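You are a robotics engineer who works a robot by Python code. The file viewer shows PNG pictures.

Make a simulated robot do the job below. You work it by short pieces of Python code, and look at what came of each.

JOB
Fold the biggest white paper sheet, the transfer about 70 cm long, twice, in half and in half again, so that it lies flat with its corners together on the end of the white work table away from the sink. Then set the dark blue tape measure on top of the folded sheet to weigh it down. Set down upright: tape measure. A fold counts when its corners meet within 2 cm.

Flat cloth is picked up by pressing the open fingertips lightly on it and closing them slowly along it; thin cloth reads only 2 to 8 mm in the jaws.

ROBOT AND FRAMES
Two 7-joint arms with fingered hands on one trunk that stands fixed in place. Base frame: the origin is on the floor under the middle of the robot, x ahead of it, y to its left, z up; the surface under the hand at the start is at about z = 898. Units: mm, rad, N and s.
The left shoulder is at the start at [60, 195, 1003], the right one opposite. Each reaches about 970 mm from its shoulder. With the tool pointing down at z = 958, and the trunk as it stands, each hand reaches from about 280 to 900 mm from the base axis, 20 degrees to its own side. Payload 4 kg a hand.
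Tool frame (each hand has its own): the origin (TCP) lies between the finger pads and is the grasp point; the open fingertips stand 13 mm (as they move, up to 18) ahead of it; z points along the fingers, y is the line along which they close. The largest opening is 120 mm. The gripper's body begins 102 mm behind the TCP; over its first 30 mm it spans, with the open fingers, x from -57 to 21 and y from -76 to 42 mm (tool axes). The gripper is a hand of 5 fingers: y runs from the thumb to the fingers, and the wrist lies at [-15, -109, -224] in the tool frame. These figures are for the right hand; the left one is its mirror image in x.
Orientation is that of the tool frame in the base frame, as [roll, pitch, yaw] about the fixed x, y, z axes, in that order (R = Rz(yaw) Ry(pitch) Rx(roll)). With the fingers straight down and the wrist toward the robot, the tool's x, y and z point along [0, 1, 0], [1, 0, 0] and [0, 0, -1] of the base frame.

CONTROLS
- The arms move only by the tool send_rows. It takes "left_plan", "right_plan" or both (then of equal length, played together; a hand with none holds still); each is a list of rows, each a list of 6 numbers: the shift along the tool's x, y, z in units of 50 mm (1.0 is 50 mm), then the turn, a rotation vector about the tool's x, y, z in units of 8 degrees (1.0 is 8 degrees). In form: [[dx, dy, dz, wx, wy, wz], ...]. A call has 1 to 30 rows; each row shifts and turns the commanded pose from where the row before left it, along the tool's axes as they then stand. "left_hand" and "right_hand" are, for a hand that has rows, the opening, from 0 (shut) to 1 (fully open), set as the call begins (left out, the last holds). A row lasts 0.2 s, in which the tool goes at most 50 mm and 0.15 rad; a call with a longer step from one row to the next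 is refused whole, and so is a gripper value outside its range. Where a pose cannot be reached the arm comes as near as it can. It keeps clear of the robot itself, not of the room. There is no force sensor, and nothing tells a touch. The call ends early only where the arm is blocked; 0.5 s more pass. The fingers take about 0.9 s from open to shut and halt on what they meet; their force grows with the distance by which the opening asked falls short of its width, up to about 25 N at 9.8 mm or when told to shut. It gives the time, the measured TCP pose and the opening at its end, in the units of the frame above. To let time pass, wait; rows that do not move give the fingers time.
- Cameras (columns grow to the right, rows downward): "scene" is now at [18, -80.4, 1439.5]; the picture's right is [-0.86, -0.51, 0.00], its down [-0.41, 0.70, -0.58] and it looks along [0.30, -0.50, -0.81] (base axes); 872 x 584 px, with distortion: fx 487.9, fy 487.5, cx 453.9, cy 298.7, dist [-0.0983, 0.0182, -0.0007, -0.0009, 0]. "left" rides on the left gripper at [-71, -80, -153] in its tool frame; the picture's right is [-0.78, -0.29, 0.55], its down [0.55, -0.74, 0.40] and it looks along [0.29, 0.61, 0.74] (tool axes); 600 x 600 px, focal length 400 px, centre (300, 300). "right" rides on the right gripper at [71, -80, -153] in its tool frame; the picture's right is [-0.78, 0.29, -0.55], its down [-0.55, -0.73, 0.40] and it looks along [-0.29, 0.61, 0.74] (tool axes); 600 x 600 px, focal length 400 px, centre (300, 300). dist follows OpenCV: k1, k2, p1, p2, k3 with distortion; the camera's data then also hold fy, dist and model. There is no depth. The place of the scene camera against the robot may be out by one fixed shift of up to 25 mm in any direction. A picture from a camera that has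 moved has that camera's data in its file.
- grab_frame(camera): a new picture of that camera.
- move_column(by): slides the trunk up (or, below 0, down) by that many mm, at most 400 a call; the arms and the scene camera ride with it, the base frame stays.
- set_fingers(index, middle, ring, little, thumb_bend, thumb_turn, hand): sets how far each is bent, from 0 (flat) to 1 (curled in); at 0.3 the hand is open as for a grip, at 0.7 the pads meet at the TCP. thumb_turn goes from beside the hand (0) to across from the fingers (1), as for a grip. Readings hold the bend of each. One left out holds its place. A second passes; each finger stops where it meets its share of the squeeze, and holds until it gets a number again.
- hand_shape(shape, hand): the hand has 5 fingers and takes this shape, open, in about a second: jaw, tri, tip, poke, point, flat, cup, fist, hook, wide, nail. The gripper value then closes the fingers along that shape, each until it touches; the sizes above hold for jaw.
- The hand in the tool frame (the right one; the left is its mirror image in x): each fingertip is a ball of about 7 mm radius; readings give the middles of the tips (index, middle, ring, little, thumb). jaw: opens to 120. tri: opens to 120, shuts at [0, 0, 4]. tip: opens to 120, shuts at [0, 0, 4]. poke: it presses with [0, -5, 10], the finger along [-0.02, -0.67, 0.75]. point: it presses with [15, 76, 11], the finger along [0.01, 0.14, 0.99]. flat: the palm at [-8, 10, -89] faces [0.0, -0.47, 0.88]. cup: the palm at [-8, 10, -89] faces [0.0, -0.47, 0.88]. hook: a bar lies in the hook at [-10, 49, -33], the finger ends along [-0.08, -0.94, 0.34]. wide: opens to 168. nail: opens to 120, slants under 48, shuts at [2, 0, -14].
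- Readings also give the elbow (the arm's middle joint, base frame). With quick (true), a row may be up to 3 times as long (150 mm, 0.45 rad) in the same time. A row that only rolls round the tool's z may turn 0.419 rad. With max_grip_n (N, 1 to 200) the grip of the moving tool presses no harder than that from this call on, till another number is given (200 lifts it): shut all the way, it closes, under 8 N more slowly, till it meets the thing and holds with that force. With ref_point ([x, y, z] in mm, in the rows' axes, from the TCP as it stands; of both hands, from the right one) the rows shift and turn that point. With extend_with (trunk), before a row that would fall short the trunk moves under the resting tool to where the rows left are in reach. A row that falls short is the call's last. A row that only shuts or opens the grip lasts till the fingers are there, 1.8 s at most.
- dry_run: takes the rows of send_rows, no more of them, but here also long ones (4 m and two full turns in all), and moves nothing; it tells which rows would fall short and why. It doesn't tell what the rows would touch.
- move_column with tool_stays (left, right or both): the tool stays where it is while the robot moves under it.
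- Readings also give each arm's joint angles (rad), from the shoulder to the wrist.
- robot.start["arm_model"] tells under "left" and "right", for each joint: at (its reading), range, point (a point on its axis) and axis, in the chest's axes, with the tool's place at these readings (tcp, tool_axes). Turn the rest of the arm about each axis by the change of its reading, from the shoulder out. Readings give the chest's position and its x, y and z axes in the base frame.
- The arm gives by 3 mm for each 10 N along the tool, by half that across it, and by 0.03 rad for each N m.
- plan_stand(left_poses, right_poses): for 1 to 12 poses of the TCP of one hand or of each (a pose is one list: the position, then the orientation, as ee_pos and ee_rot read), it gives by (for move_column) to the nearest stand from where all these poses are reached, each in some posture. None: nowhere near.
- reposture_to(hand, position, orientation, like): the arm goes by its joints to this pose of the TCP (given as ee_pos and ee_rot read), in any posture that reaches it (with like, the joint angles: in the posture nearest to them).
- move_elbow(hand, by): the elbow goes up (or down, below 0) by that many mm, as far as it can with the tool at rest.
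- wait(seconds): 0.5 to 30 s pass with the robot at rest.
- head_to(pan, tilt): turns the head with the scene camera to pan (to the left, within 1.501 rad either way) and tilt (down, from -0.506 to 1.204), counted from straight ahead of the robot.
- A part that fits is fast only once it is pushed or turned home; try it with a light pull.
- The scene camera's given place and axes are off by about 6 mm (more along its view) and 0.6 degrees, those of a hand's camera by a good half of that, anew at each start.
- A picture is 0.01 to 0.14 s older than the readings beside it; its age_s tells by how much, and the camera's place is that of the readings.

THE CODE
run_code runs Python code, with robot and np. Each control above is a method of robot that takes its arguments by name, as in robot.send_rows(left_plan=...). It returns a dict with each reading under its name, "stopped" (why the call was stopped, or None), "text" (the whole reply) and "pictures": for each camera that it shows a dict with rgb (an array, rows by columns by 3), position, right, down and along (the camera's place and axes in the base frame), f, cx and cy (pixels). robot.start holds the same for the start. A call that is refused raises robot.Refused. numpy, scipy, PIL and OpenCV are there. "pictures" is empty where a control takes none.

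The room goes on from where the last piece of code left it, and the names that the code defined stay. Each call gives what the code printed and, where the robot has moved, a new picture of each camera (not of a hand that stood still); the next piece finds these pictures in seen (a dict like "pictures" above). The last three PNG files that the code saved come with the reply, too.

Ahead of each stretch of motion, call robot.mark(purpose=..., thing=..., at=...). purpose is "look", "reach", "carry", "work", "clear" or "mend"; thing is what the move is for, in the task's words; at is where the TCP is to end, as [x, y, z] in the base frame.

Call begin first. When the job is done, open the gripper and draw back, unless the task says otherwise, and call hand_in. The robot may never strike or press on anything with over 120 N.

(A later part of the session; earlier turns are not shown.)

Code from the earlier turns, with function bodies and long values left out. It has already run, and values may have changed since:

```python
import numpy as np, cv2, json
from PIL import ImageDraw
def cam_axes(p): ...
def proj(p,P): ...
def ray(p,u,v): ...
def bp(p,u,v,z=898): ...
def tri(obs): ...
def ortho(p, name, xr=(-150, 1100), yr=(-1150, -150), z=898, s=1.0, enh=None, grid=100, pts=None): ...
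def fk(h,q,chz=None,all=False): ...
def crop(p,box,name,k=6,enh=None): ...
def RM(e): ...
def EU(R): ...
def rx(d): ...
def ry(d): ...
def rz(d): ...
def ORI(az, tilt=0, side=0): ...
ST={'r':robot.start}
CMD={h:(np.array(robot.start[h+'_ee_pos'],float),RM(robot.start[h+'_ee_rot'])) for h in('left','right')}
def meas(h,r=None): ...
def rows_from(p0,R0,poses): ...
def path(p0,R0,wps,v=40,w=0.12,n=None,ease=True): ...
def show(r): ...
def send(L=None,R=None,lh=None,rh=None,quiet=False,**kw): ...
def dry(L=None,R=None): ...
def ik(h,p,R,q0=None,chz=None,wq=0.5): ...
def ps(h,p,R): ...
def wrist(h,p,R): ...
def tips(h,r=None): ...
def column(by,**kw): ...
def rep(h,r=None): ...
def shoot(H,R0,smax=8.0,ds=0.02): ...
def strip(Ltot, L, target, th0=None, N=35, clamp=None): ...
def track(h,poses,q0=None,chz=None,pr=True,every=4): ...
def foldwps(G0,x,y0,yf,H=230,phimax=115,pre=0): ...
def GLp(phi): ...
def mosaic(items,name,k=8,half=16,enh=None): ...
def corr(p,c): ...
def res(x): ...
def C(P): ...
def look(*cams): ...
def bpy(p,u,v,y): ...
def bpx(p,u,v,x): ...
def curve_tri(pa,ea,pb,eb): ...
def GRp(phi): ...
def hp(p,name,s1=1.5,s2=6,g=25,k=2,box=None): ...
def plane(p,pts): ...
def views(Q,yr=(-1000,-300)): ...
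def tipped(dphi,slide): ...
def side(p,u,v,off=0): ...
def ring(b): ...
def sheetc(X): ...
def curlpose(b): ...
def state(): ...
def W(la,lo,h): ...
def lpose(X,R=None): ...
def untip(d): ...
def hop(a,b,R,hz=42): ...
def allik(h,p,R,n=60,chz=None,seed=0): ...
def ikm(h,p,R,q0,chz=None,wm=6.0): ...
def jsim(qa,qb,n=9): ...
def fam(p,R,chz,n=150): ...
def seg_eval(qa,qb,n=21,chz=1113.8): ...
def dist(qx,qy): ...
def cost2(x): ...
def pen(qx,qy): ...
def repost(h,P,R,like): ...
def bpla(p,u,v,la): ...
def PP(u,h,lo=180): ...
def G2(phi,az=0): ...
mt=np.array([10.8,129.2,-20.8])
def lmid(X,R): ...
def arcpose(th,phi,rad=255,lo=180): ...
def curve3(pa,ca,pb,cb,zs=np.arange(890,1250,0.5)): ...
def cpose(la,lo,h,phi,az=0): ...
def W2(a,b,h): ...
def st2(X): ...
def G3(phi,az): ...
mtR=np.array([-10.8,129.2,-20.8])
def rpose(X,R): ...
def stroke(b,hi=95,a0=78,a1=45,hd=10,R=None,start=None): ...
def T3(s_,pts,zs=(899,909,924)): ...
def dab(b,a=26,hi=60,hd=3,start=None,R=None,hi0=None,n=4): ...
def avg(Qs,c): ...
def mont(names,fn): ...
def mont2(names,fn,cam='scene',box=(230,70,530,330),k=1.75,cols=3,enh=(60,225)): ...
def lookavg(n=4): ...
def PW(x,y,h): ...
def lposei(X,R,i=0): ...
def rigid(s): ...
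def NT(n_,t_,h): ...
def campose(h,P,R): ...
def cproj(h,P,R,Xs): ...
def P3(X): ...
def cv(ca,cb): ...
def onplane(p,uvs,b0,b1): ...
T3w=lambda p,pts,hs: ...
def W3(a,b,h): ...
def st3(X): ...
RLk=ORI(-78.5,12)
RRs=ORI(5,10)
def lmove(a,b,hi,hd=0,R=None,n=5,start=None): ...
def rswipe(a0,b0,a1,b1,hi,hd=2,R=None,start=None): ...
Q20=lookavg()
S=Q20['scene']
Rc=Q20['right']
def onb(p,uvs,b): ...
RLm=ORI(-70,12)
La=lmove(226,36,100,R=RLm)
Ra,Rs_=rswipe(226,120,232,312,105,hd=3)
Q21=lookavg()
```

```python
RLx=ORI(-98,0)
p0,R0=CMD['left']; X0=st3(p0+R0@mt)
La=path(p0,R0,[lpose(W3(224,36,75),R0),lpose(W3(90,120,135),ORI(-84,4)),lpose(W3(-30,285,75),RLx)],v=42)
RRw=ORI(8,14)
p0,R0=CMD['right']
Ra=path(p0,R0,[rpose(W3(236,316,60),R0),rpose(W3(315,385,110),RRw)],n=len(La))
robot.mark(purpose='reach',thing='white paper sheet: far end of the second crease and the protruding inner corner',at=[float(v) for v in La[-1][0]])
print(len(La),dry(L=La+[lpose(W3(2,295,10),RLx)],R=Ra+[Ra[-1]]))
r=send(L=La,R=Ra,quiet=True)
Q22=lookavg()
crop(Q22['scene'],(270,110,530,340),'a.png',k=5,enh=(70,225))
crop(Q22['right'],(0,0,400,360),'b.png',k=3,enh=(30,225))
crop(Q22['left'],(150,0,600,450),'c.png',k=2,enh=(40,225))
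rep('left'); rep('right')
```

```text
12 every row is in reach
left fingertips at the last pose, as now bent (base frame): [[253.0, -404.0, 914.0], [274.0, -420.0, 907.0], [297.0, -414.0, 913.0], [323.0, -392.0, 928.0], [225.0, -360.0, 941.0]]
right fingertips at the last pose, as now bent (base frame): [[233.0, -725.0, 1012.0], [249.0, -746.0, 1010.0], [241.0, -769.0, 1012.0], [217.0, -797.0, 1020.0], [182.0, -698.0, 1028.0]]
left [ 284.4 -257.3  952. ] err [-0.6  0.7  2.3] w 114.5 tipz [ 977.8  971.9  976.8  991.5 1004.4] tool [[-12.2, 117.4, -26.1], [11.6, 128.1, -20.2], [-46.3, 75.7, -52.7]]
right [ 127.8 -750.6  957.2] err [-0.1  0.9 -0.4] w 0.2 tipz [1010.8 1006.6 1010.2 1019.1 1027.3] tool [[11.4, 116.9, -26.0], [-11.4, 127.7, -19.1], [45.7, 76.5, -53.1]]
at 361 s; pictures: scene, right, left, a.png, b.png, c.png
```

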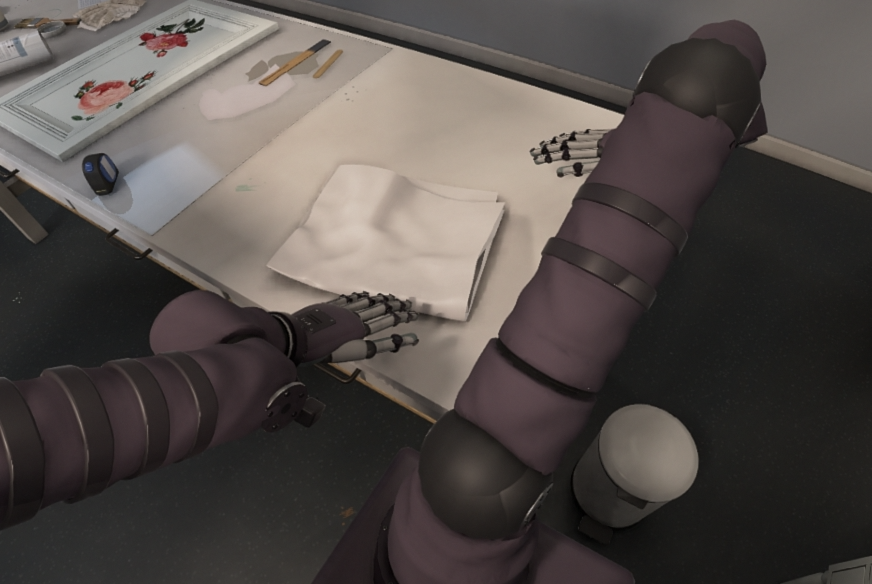

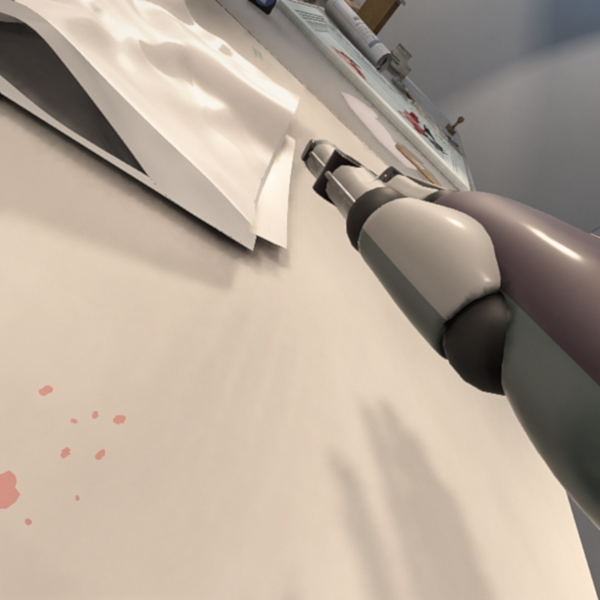

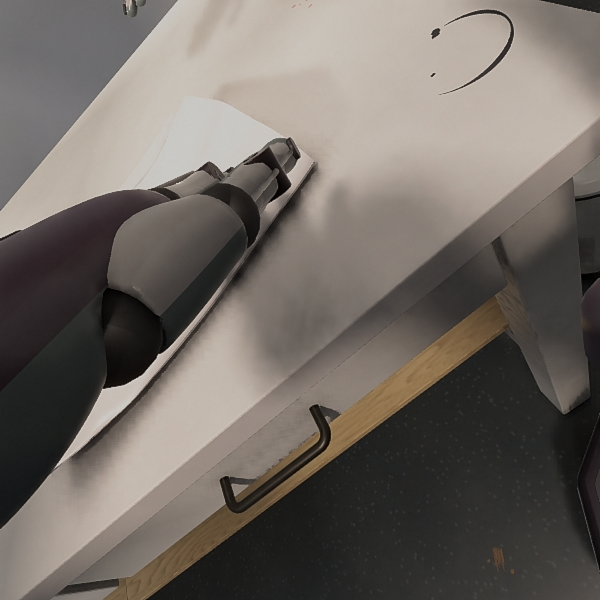

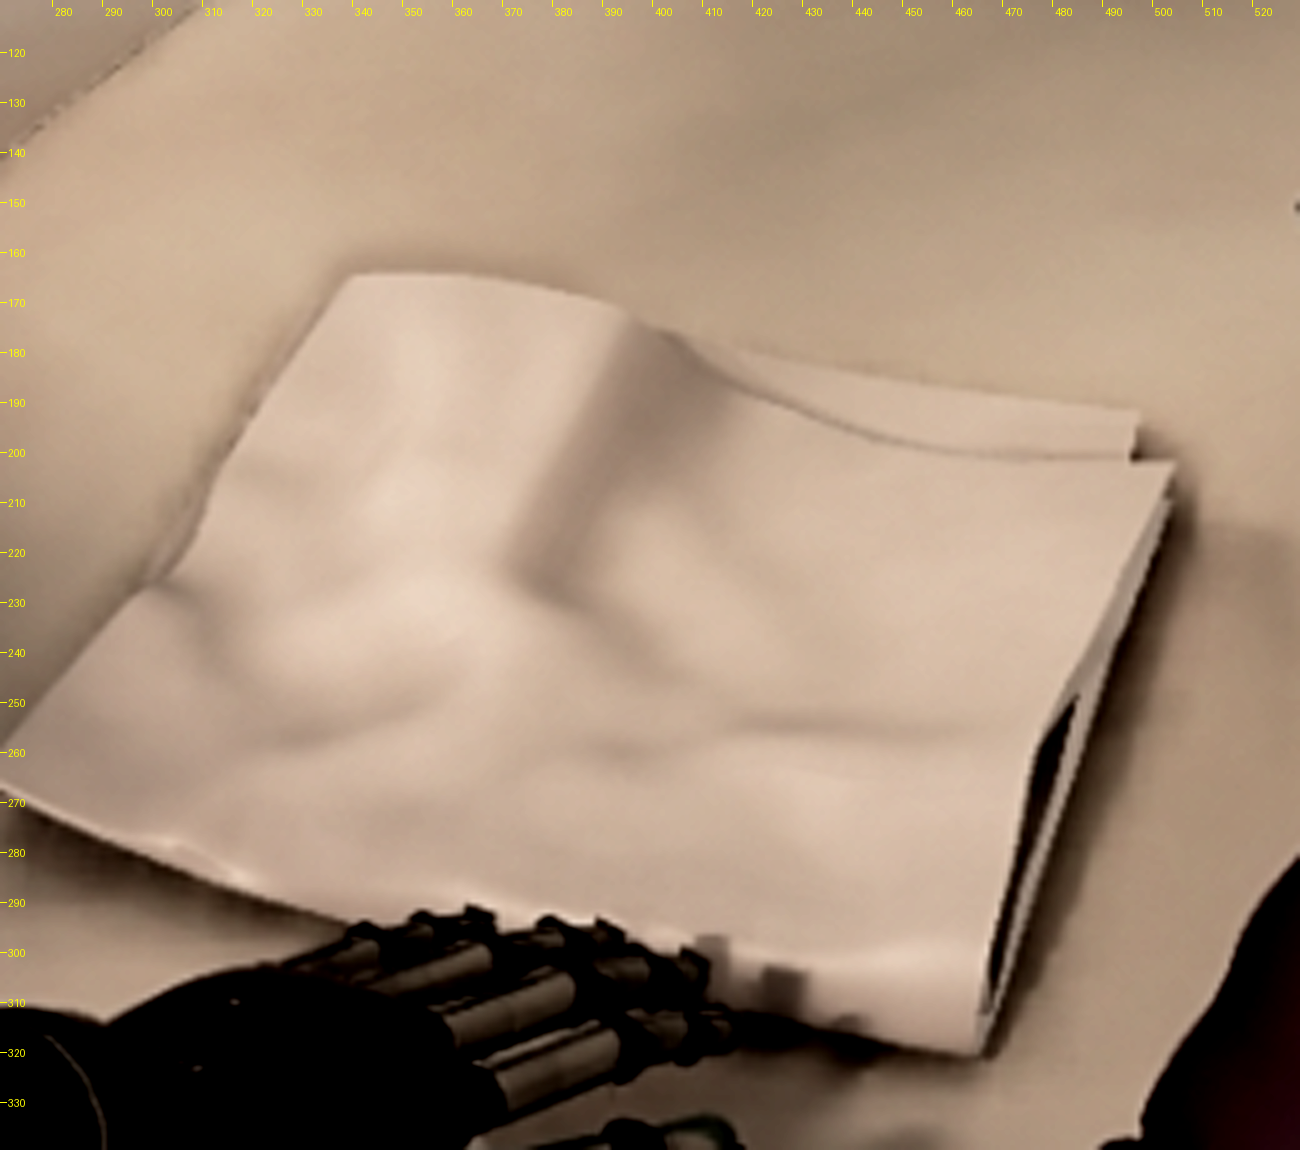

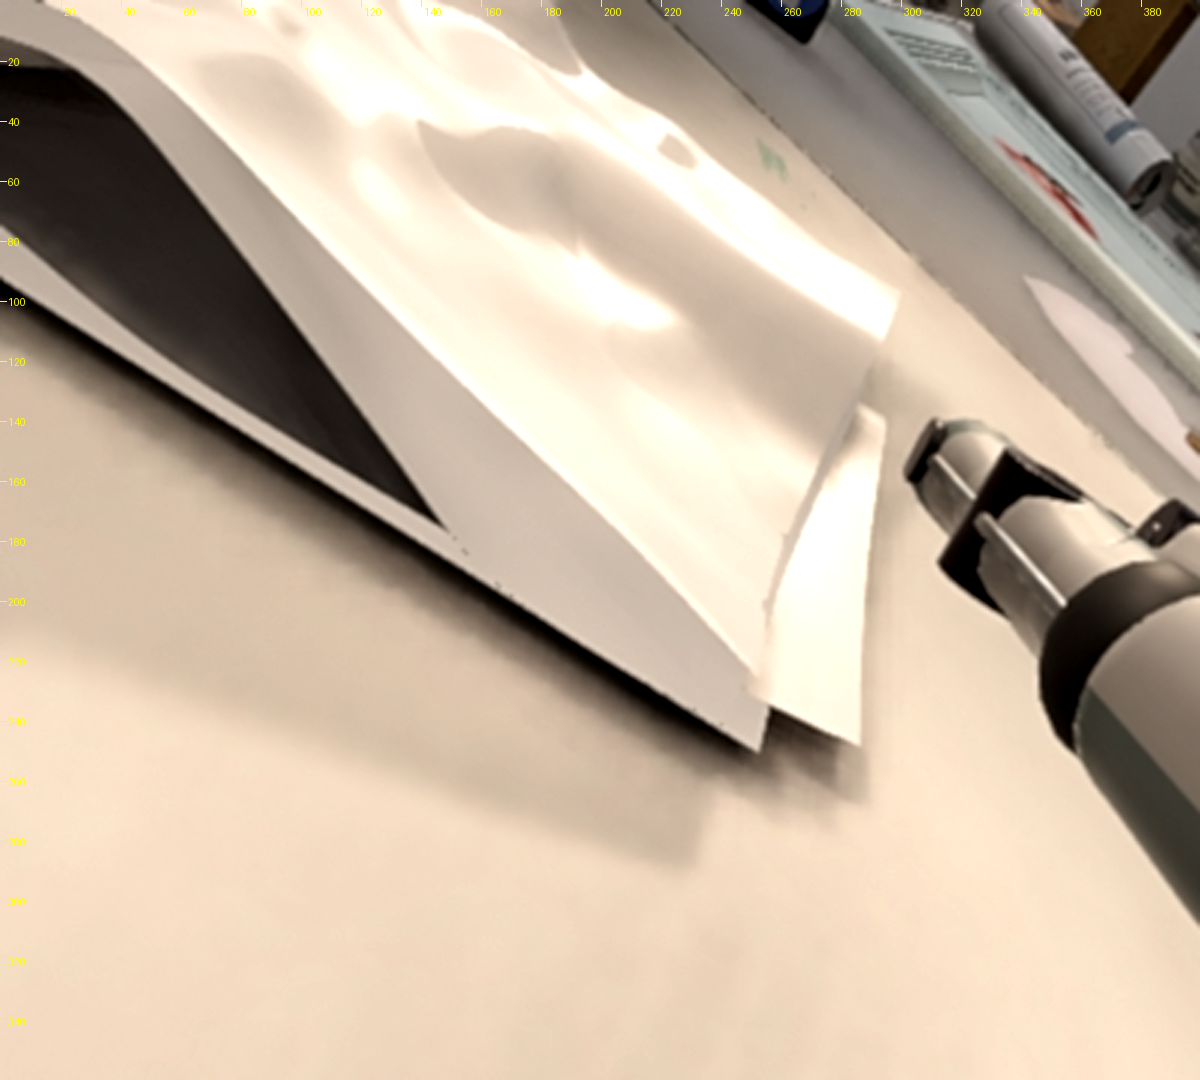

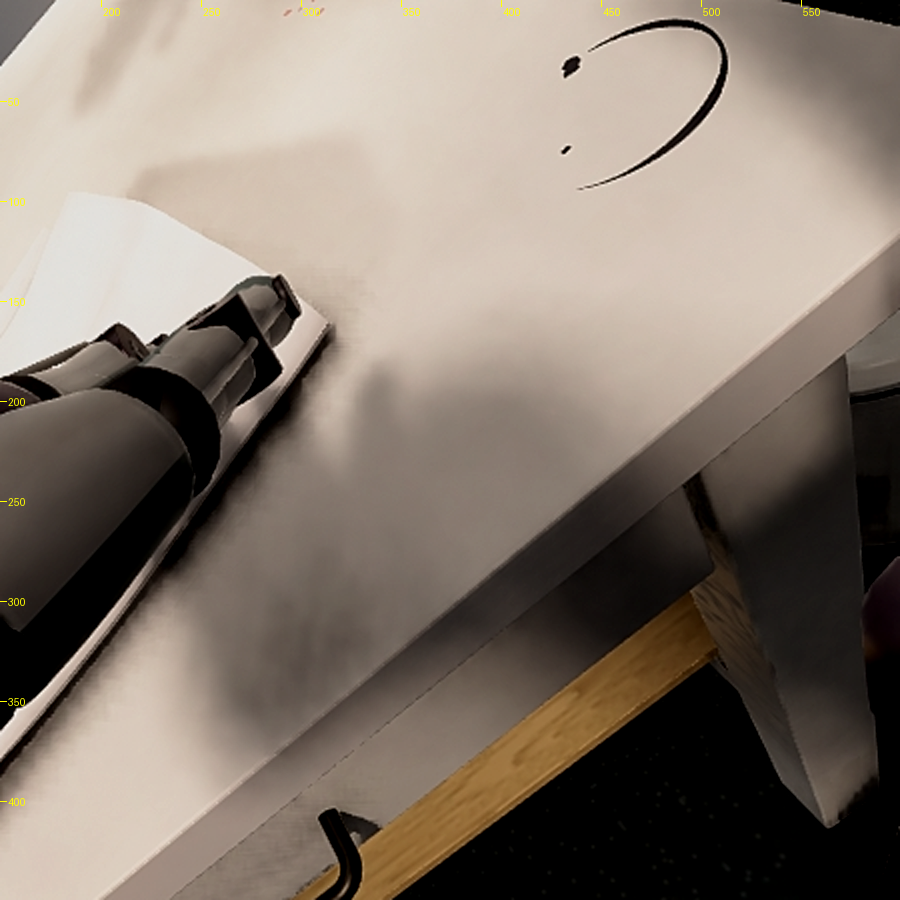

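```python
S=Q22['scene']; Rc=Q22['right']; Lc=Q22['left']
crop(S,(455,180,520,330),'a.png',k=9,enh=(60,215))
crop(Rc,(220,200,310,280),'b.png',k=12,enh=(120,230))
def tr(A,B,lst):
    for nm,a,b in lst:
        X=tri([(A,*a),(B,*b)]); print(nm,st3(X[0]),np.round(X[1],1).tolist())
tr(S,Rc,[('B1c',(503.5,208),(253,250)),('T1c',(497.5,191.5),(286.5,248)),('B2c',(504.5,202),(253,227)),('ruck',(394,172),(295,113)),('T1ruck',(412,179),(294,141)),('arch',(477,258),(40,20))])
tr(S,Lc,[('F',(466,320),(314,163)),('Ftop',(468,298),(220,99)),('arch',(477,258),(187,96))])
T3w=lambda p,pts,hs: [print(nm,[st3(bp(p,*uv,z=899+h)).round().tolist() for h in hs]) for nm,uv in pts]
T3w(S,[('K',(266,265)),('B',(340,164)),('cr',(440,316))],(5,15,25,35,45))
```

```text
B1c [275.2 350.7   4.9] [[-0.1, -0.9], [-2.1, 0.7]]
T1c [301.3 331.4  14.7] [[0.0, 0.4], [0.7, -0.1]]
B2c [264.6 353.8  27. ] [[0.0, 0.4], [1.0, -0.2]]
ruck [256.2 142.3  48.5] [[-0.0, -0.6], [-1.0, 0.3]]
T1ruck [269.1 171.9  31.8] [[-0.0, -1.6], [-2.7, 0.8]]
arch [ 95.3 351.4  58.3] [[0.0, 0.1], [0.2, -0.0]]
F [ 14.2 360.9   2.7] [[0.1, 0.2], [-0.5, 0.0]]
Ftop [  4.4 352.4  89.9] [[-8.1, -7.7], [22.8, -8.5]]
arch [ 83.  344.9  81.3] [[-5.8, -4.9], [13.6, -5.3]]
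K [[10.0, 4.0, 5.0], [3.0, 11.0, 15.0], [-3.0, 18.0, 25.0], [-9.0, 26.0, 35.0], [-15.0, 33.0, 45.0]]
B [[290.0, 5.0, 5.0], [280.0, 12.0, 15.0], [269.0, 20.0, 25.0], [258.0, 27.0, 35.0], [248.0, 34.0, 45.0]]
cr [[7.0, 320.0, 5.0], [1.0, 322.0, 15.0], [-5.0, 325.0, 25.0], [-12.0, 327.0, 35.0], [-18.0, 330.0, 45.0]]
at 361 s; pictures: a.png, b.png
```

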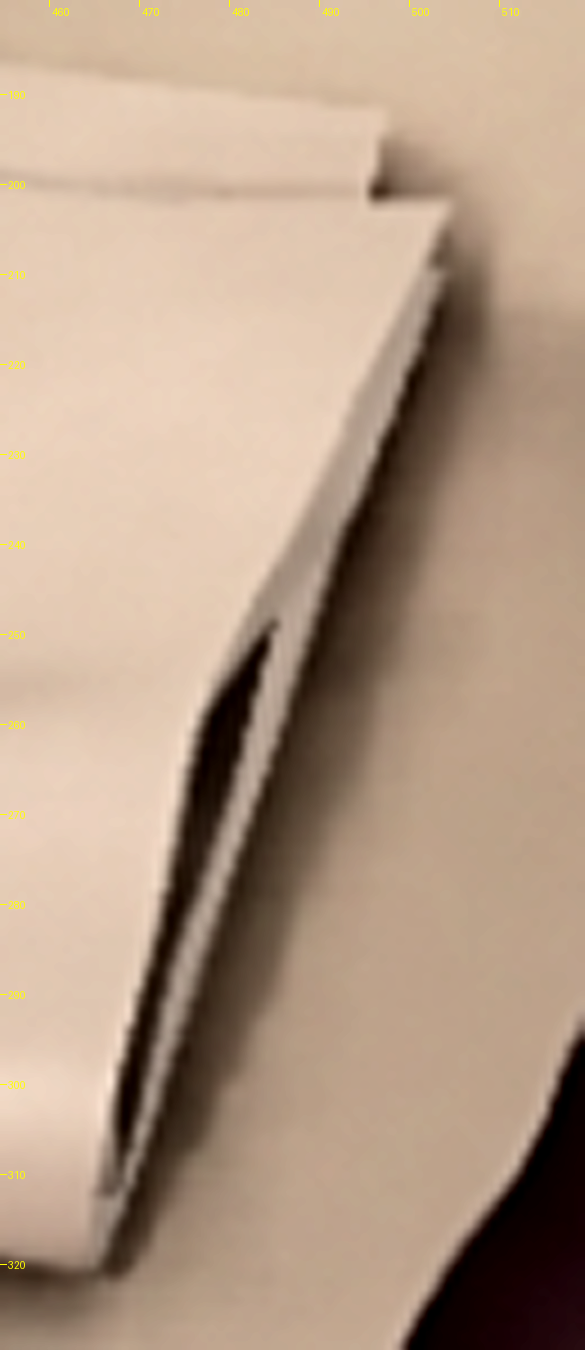

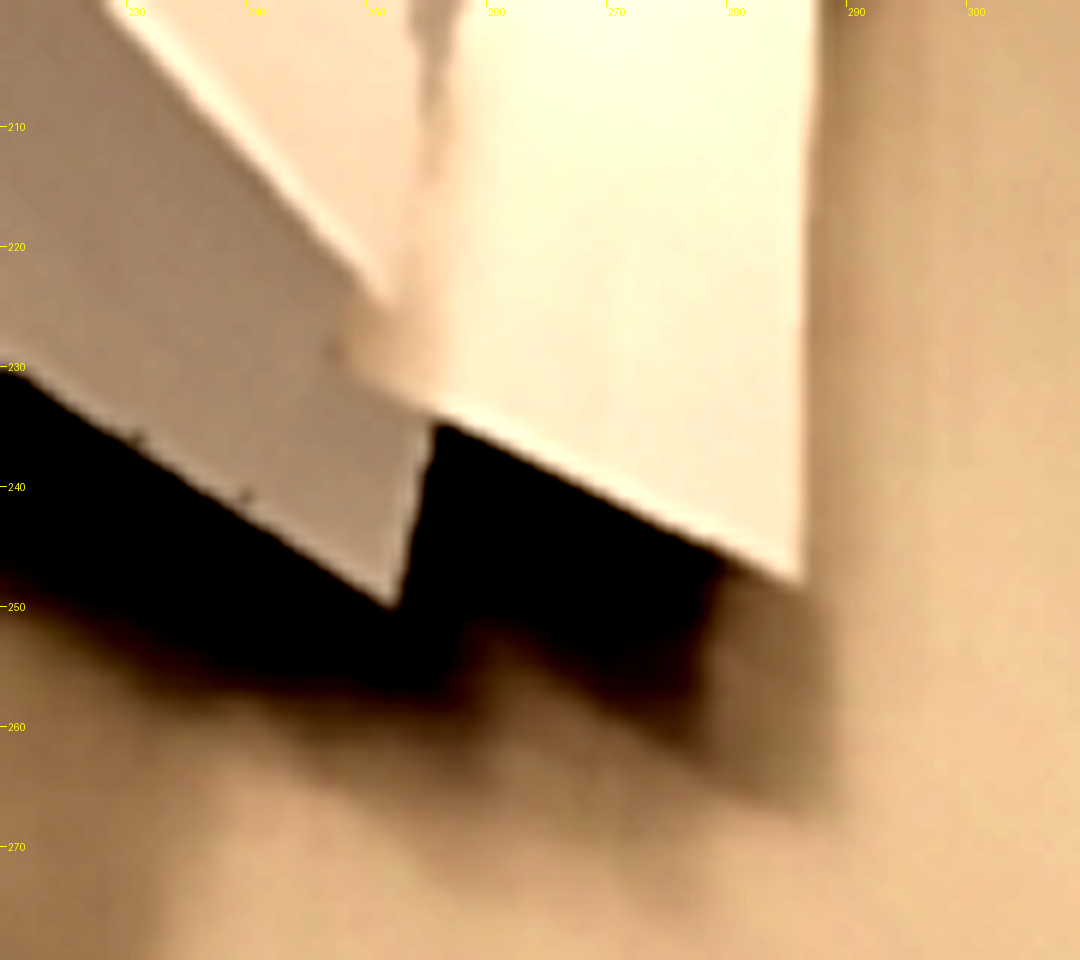

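```python
RRi=ORI(11.5,17)
La=path(*CMD['left'],[lpose(W3(-14,280,30),RLx),lpose(W3(0,278,12),RLx)],n=10)
p0,R0=CMD['right']
Ra=path(p0,R0,[rpose(W3(150,420,70),ORI(10,16)),rpose(W3(74,395,23),RRi)],n=10)
robot.mark(purpose='reach',thing='white paper sheet: inside of the second fold',at=[float(v) for v in Ra[-1][0]])
print(dry(L=La,R=Ra))
r=send(L=La,R=Ra,quiet=True)
Q23=lookavg()
crop(Q23['scene'],(380,170,540,350),'a.png',k=7,enh=(60,215))
crop(Q23['right'],(200,40,440,260),'b.png',k=5,enh=(30,225))
rep('left'); rep('right'); print(st3(tips('left')[1]),st3(tips('right')[1]))
```

```text
every row is in reach
left fingertips at the last pose, as now bent (base frame): [[269.0, -400.0, 916.0], [290.0, -414.0, 910.0], [313.0, -408.0, 915.0], [340.0, -387.0, 930.0], [241.0, -355.0, 943.0]]
right fingertips at the last pose, as now bent (base frame): [[173.0, -492.0, 924.0], [190.0, -512.0, 920.0], [184.0, -536.0, 924.0], [161.0, -565.0, 931.0], [120.0, -468.0, 938.0]]
left [ 296.6 -286.   891.6] err [-1.3 -0.   4.9] w 114.5 tipz [917.4 911.5 916.4 931.1 944. ] tool [[-12.2, 117.4, -26.1], [11.6, 128.1, -20.2], [-46.3, 75.7, -52.7]]
right [  72.5 -525.1  864.1] err [-0.9 -1.  -0.2] w 0.2 tipz [923.  919.6 922.7 930.4 937. ] tool [[11.4, 116.9, -26.0], [-11.4, 127.7, -19.1], [45.7, 76.5, -53.1]]
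[ -0.9 278.   12.5] [ 74.8 396.9  20.6]
at 364 s; pictures: scene, right, left, a.png, b.png
```

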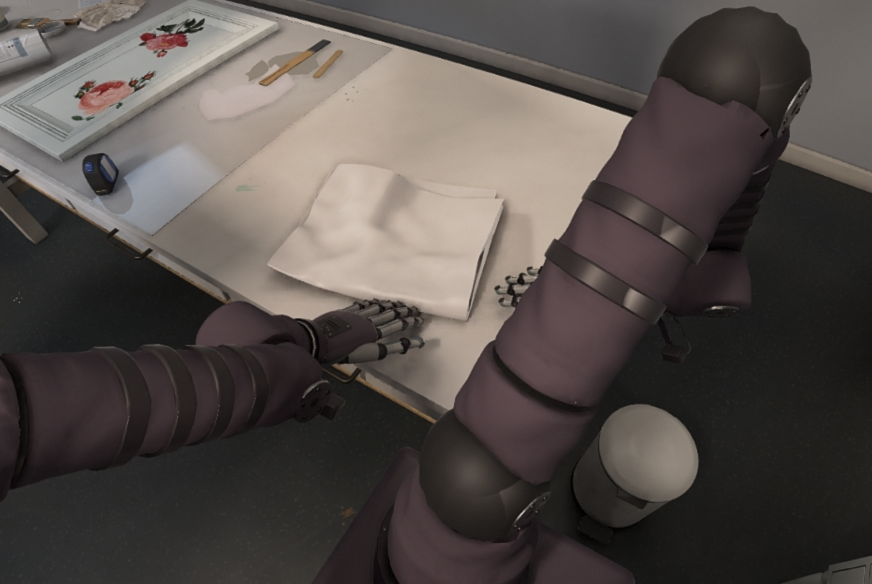

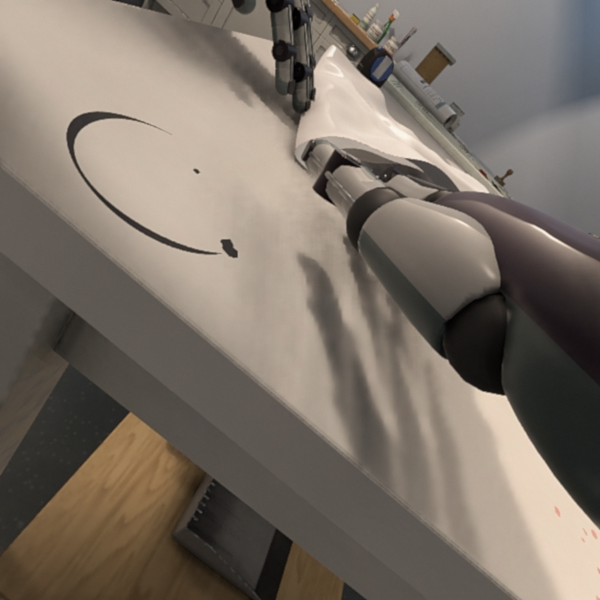

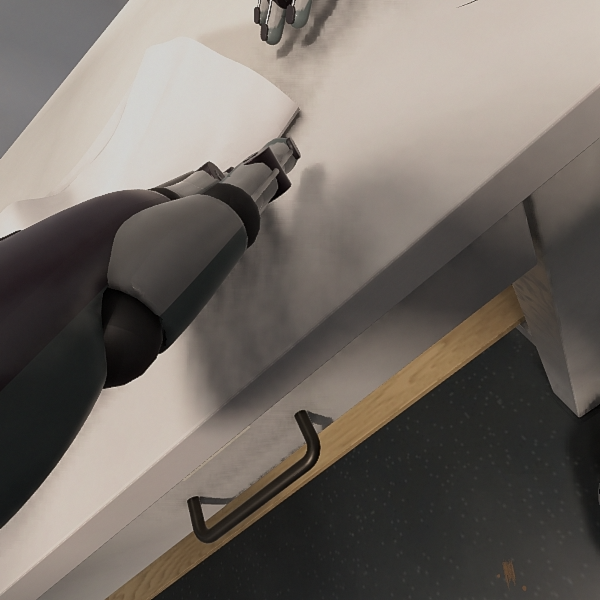

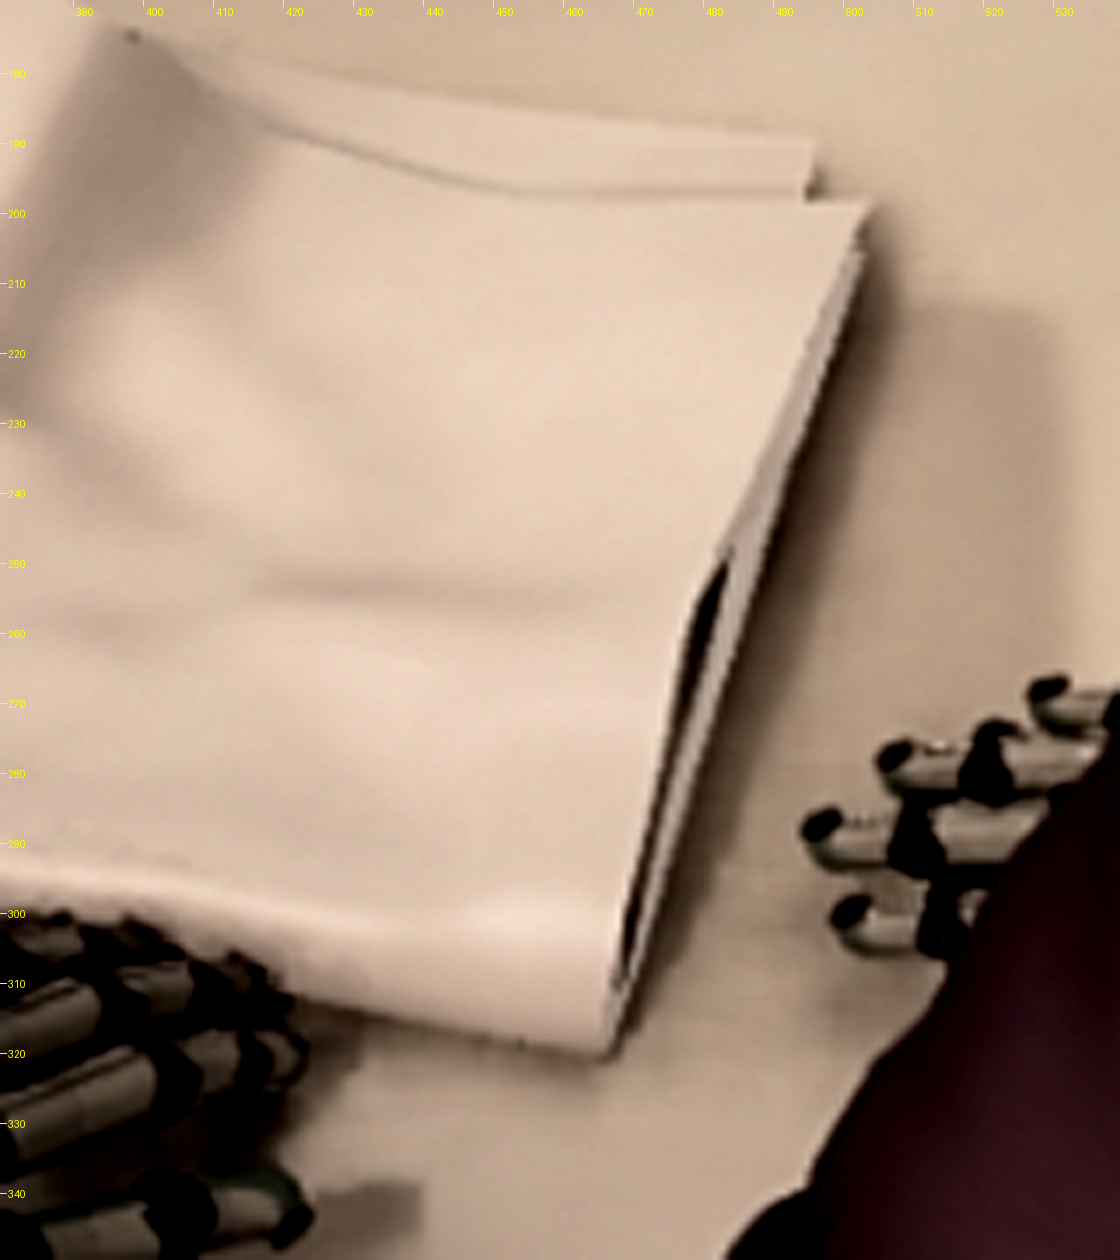

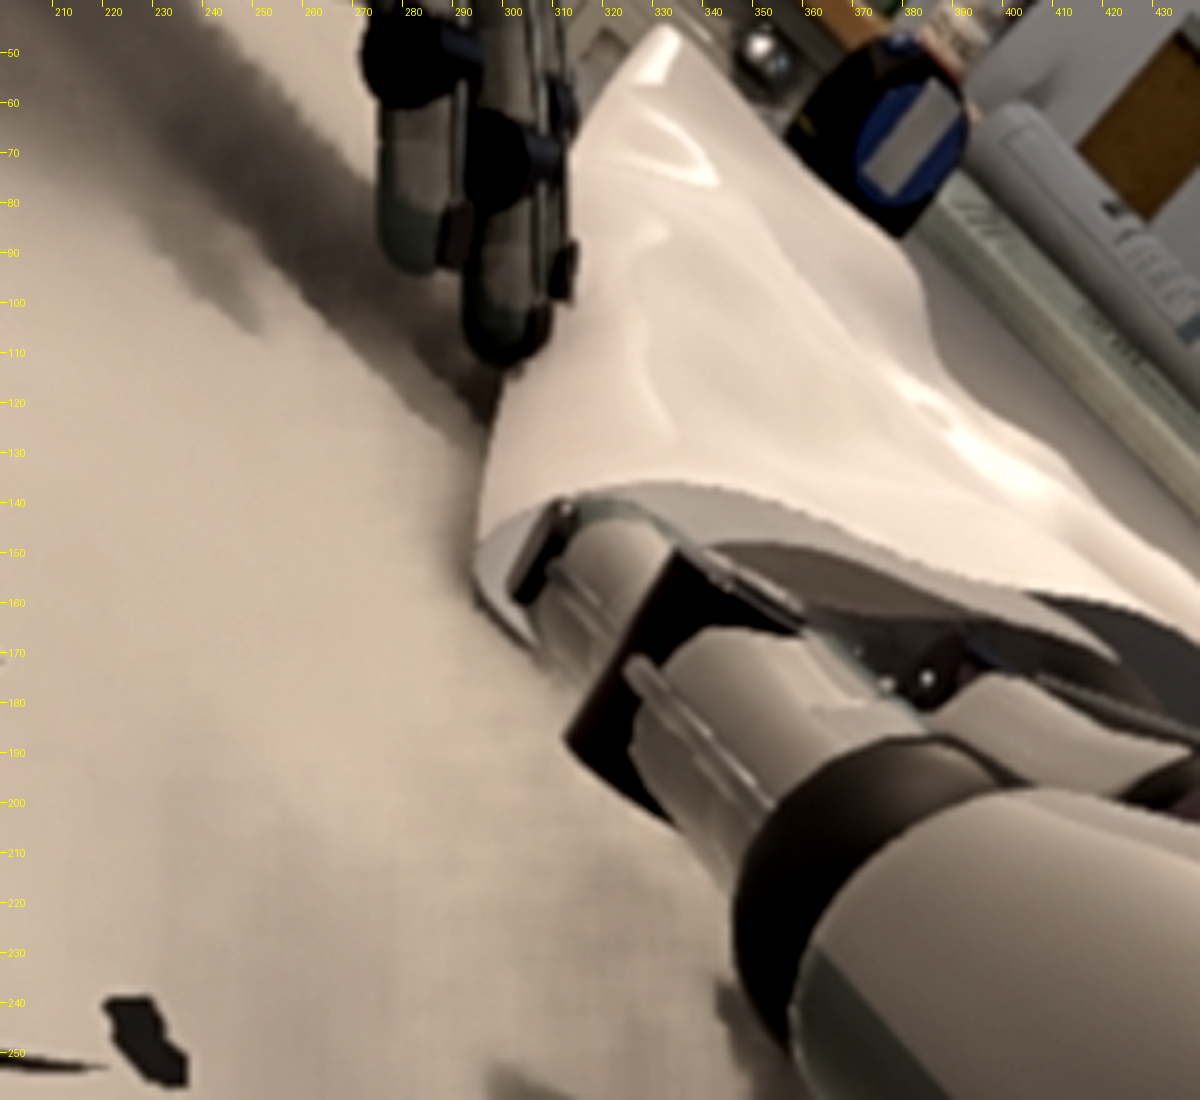

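```python
Q=lookavg(3)
print(Q.keys())
crop(Q['scene'],(270,110,530,340),'a.png',k=4,enh=(70,225))
from PIL import Image
Image.fromarray(np.asarray(Q['right']['rgb']).astype(np.uint8)).resize((1000,1000)).save('b.png')
Image.fromarray(np.asarray(Q['left']['rgb']).astype(np.uint8)).resize((1000,1000)).save('c.png')
for h in ['left','right']:
    print(h,[np.round(st3(t),0) for t in tips(h)])
```

```text
dict_keys(['scene', 'right', 'left'])
left [array([-19., 297.,  18.]), array([ -1., 278.,  12.]), array([ -3., 255.,  17.]), array([-18., 225.,  32.]), array([-70., 315.,  45.])]
right [array([ 52., 409.,  24.]), array([ 75., 397.,  21.]), array([ 97., 408.,  24.]), array([121., 435.,  31.]), array([ 18., 456.,  38.])]
at 364 s; pictures: a.png, b.png, c.png
```

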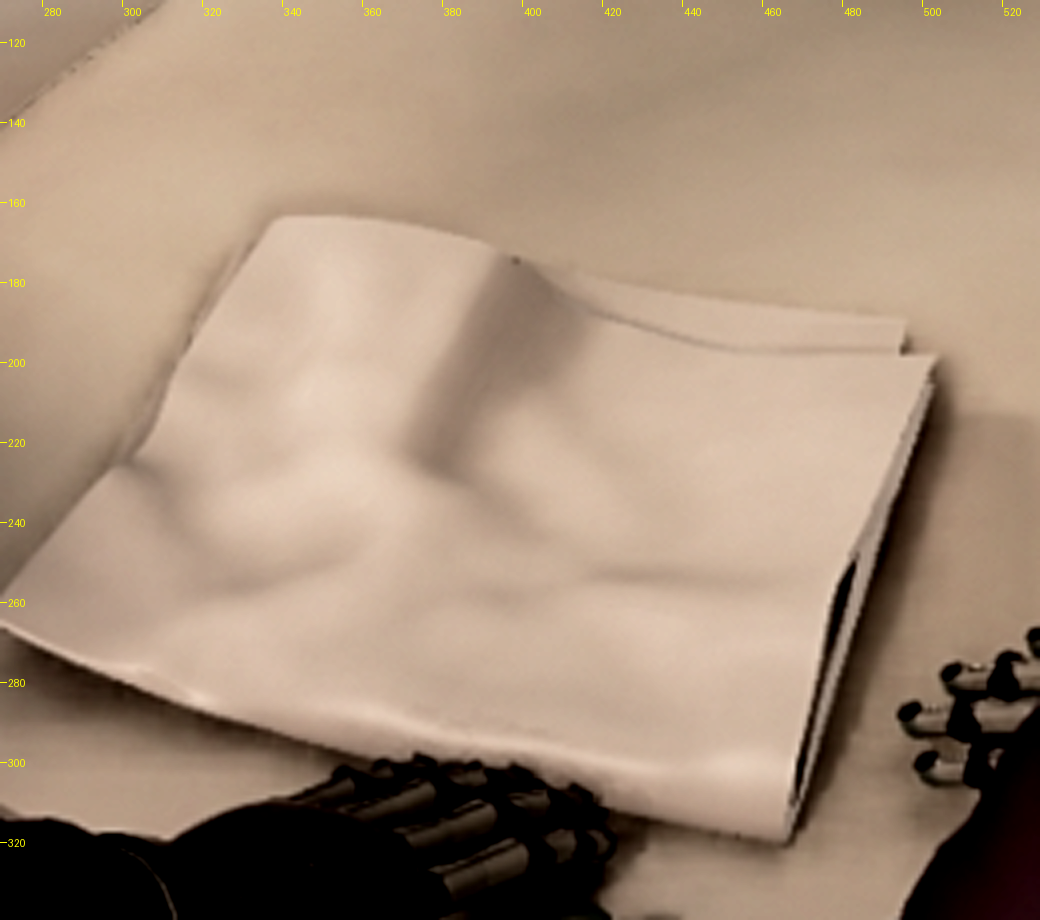

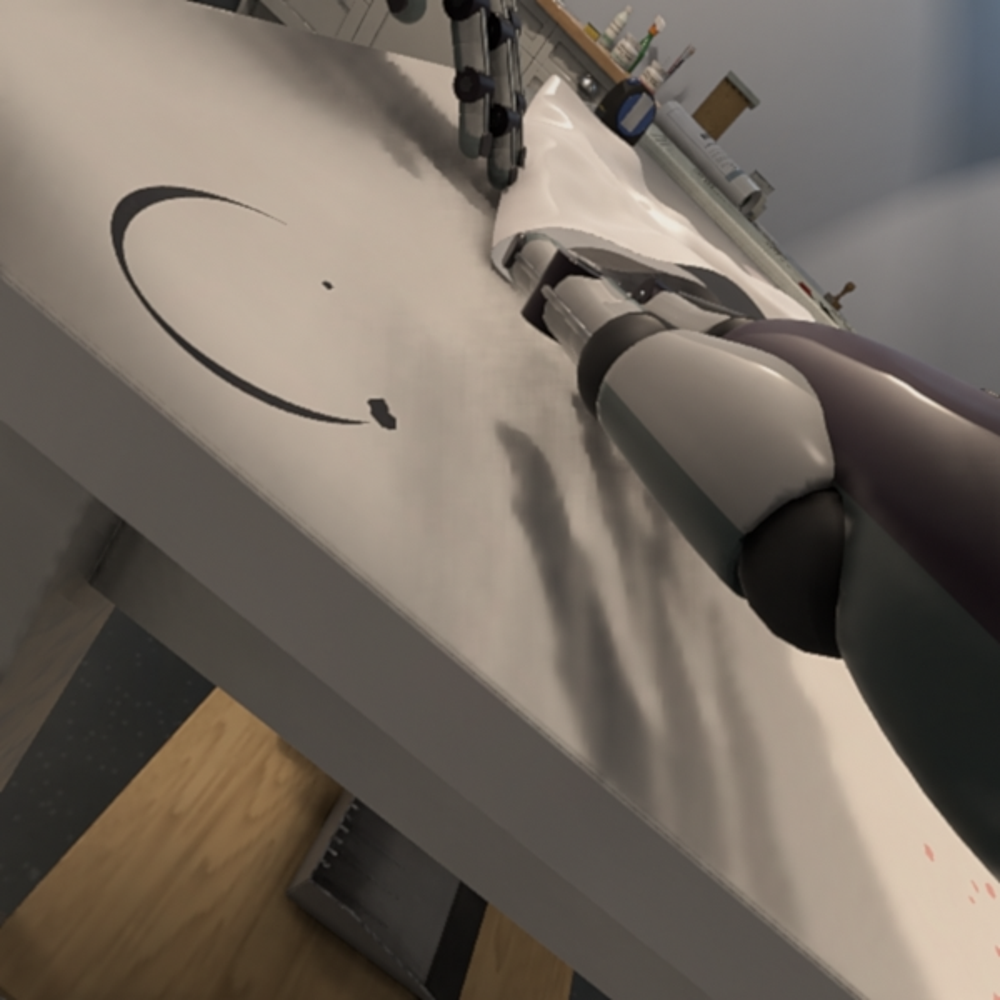

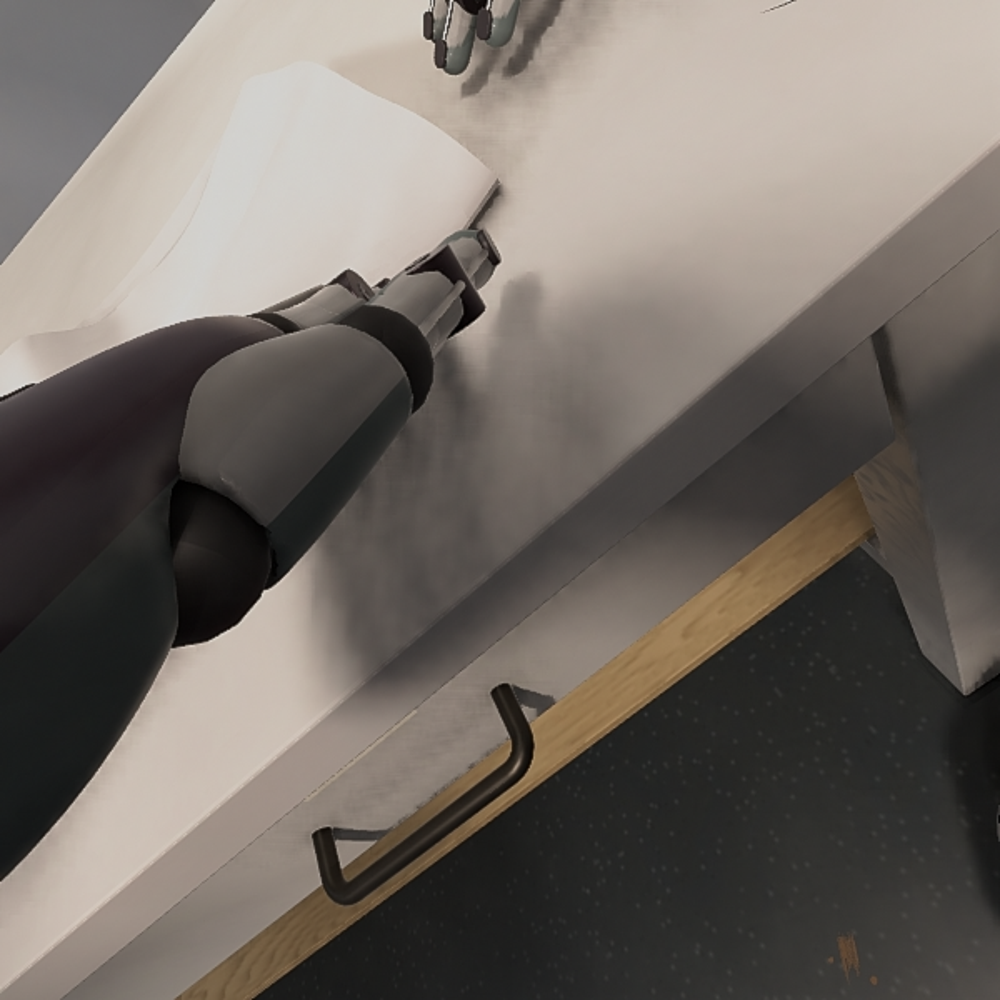

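```python
def overlay(p,box,name,pts,k=6,enh=None):
    crop(p,box,name,k=k,enh=enh)
    I=Image.open(name); d=ImageDraw.Draw(I)
    for nm,X in pts:
        u,v=proj(p,X)[:2] if np.ndim(proj(p,X))==1 else proj(p,X)[0]
        a=(u-box[0]+.5)*k; b=(v-box[1]+.5)*k
        d.ellipse([a-3,b-3,a+3,b+3],outline=(255,0,0)); d.text((a+4,b-4),nm,fill=(0,255,0))
    I.save(name)
pts=[(f'{a},{h}',W3(a,350,h)) for a in (15,40,75,110,150,200) for h in (0,20,40)]
overlay(Q['right'],(280,110,480,240),'a.png',pts,k=6,enh=(30,230))
crop(Q['right'],(280,110,480,240),'b.png',k=6,enh=(30,230))
crop(Q['scene'],(440,220,530,330),'c.png',k=9,enh=(20,225))
print(ST['r']['right_fingertips'],mtR)
```

```text
[[11.4, 116.9, -26.0], [-11.4, 127.7, -19.1], [-33.7, 118.4, -25.1], [-57.1, 94.2, -40.4], [45.7, 76.5, -53.1]] [-10.8 129.2 -20.8]
at 364 s; pictures: a.png, b.png, c.png
```

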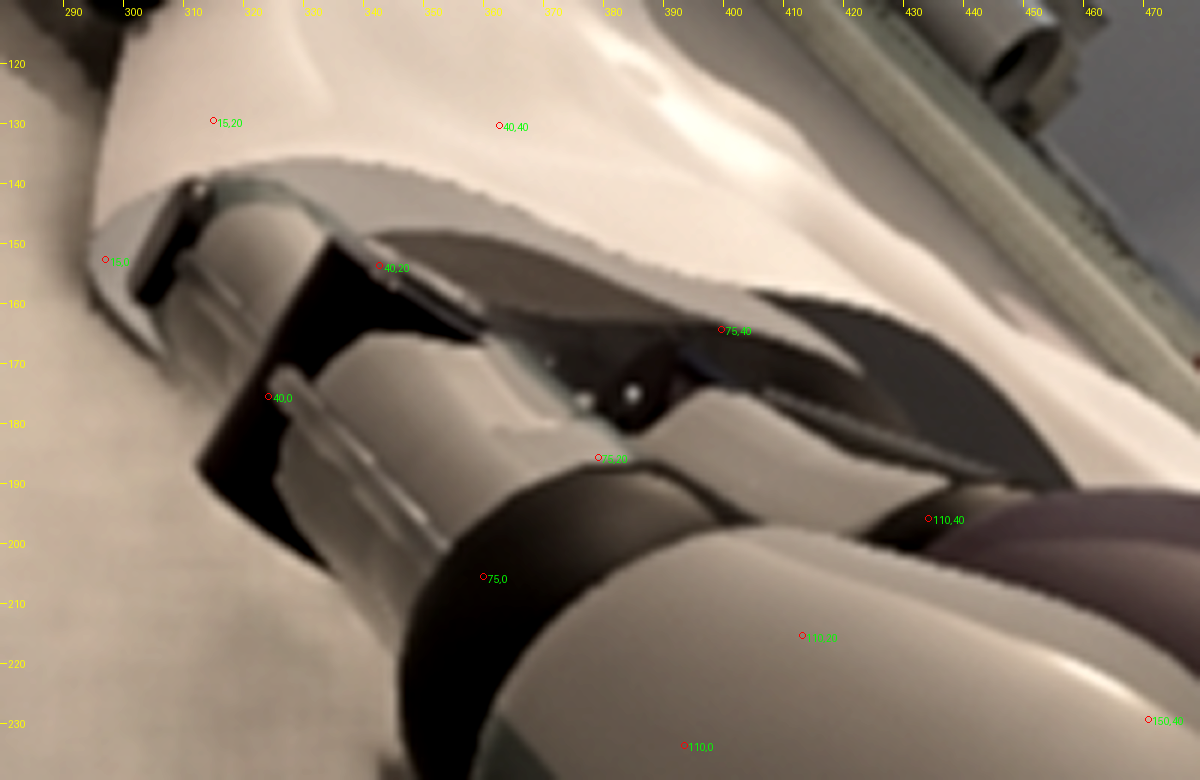

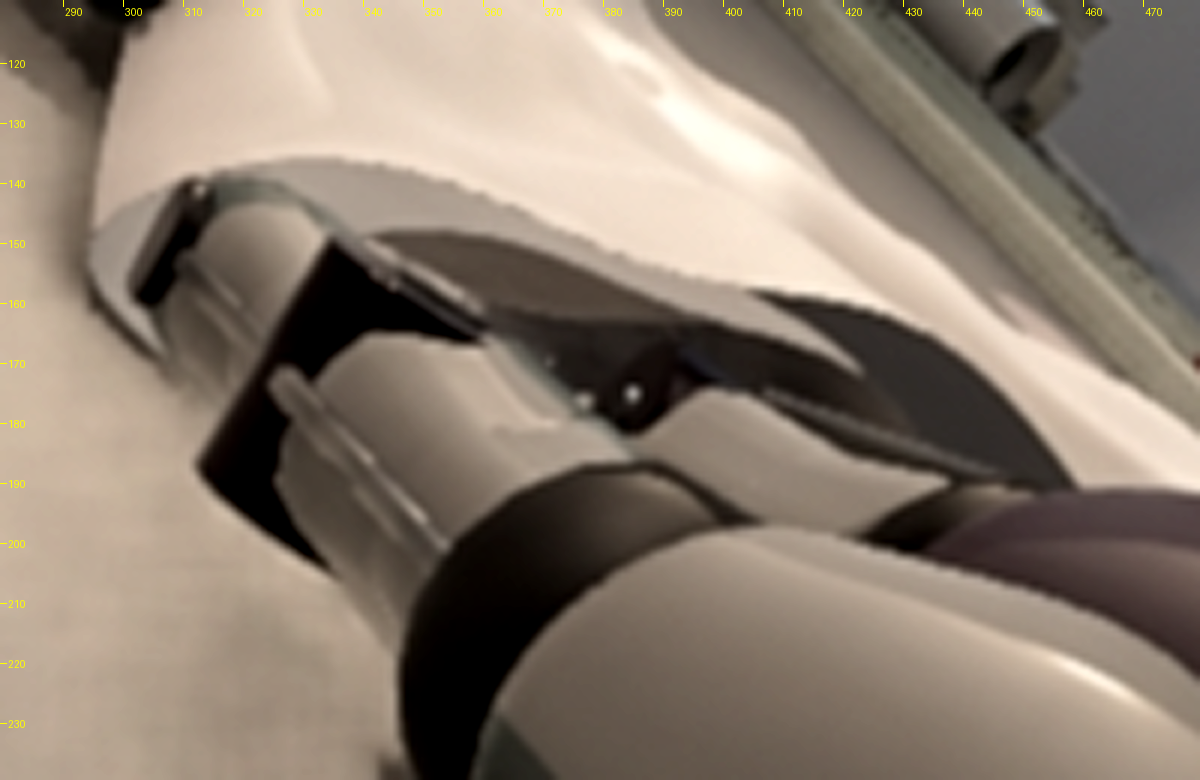

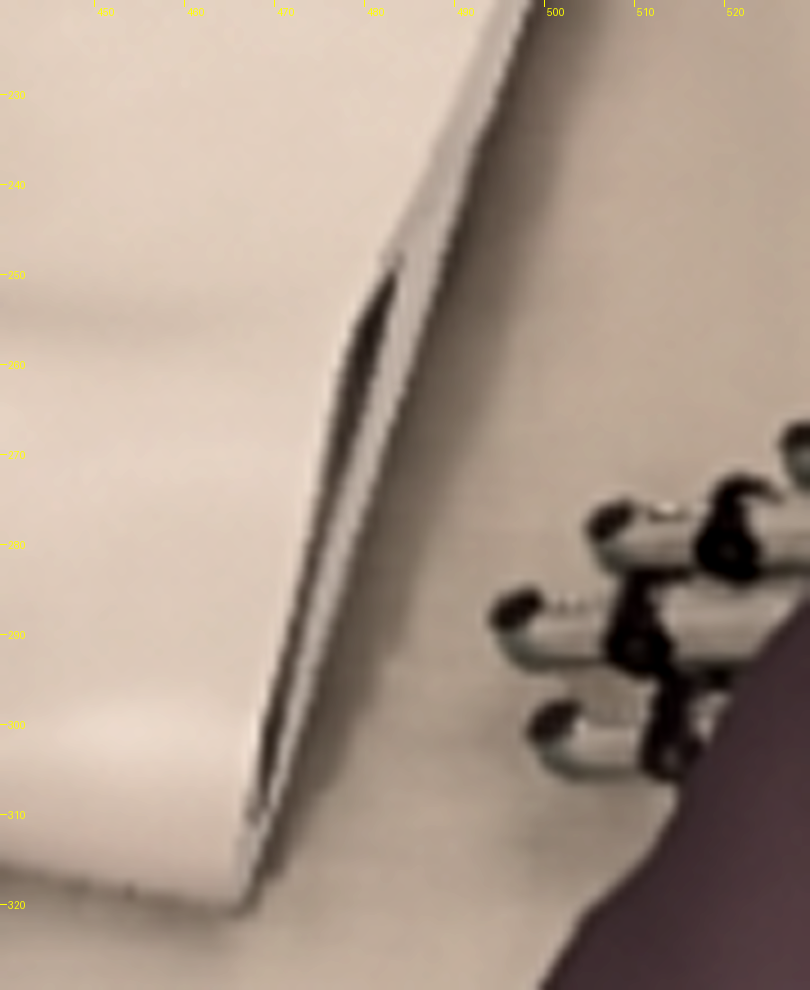

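```python
RRi=ORI(11.5,17)
p1=path(*CMD['right'],[rpose(W3(82,360,21),RRi),rpose(W3(82,326,19),RRi)],n=5)
robot.mark(purpose='mend',thing='biggest white paper sheet (inner layer)',at=p1[-1][0].round().tolist())
r=send(R=p1,quiet=True)
print([np.round(st3(t),0) for t in tips('right')])
Q24=lookavg(3)
crop(Q24['scene'],(270,110,530,340),'a.png',k=4,enh=(70,225))
crop(Q24['right'],(240,80,520,280),'b.png',k=4,enh=(30,230))
crop(Q24['left'],(100,0,400,200),'c.png',k=4,enh=(30,250))
```

```text
[array([ 61., 339.,  20.]), array([ 84., 326.,  17.]), array([106., 337.,  20.]), array([129., 364.,  28.]), array([ 27., 385.,  34.])]
at 366 s; pictures: scene, right, a.png, b.png, c.png
```

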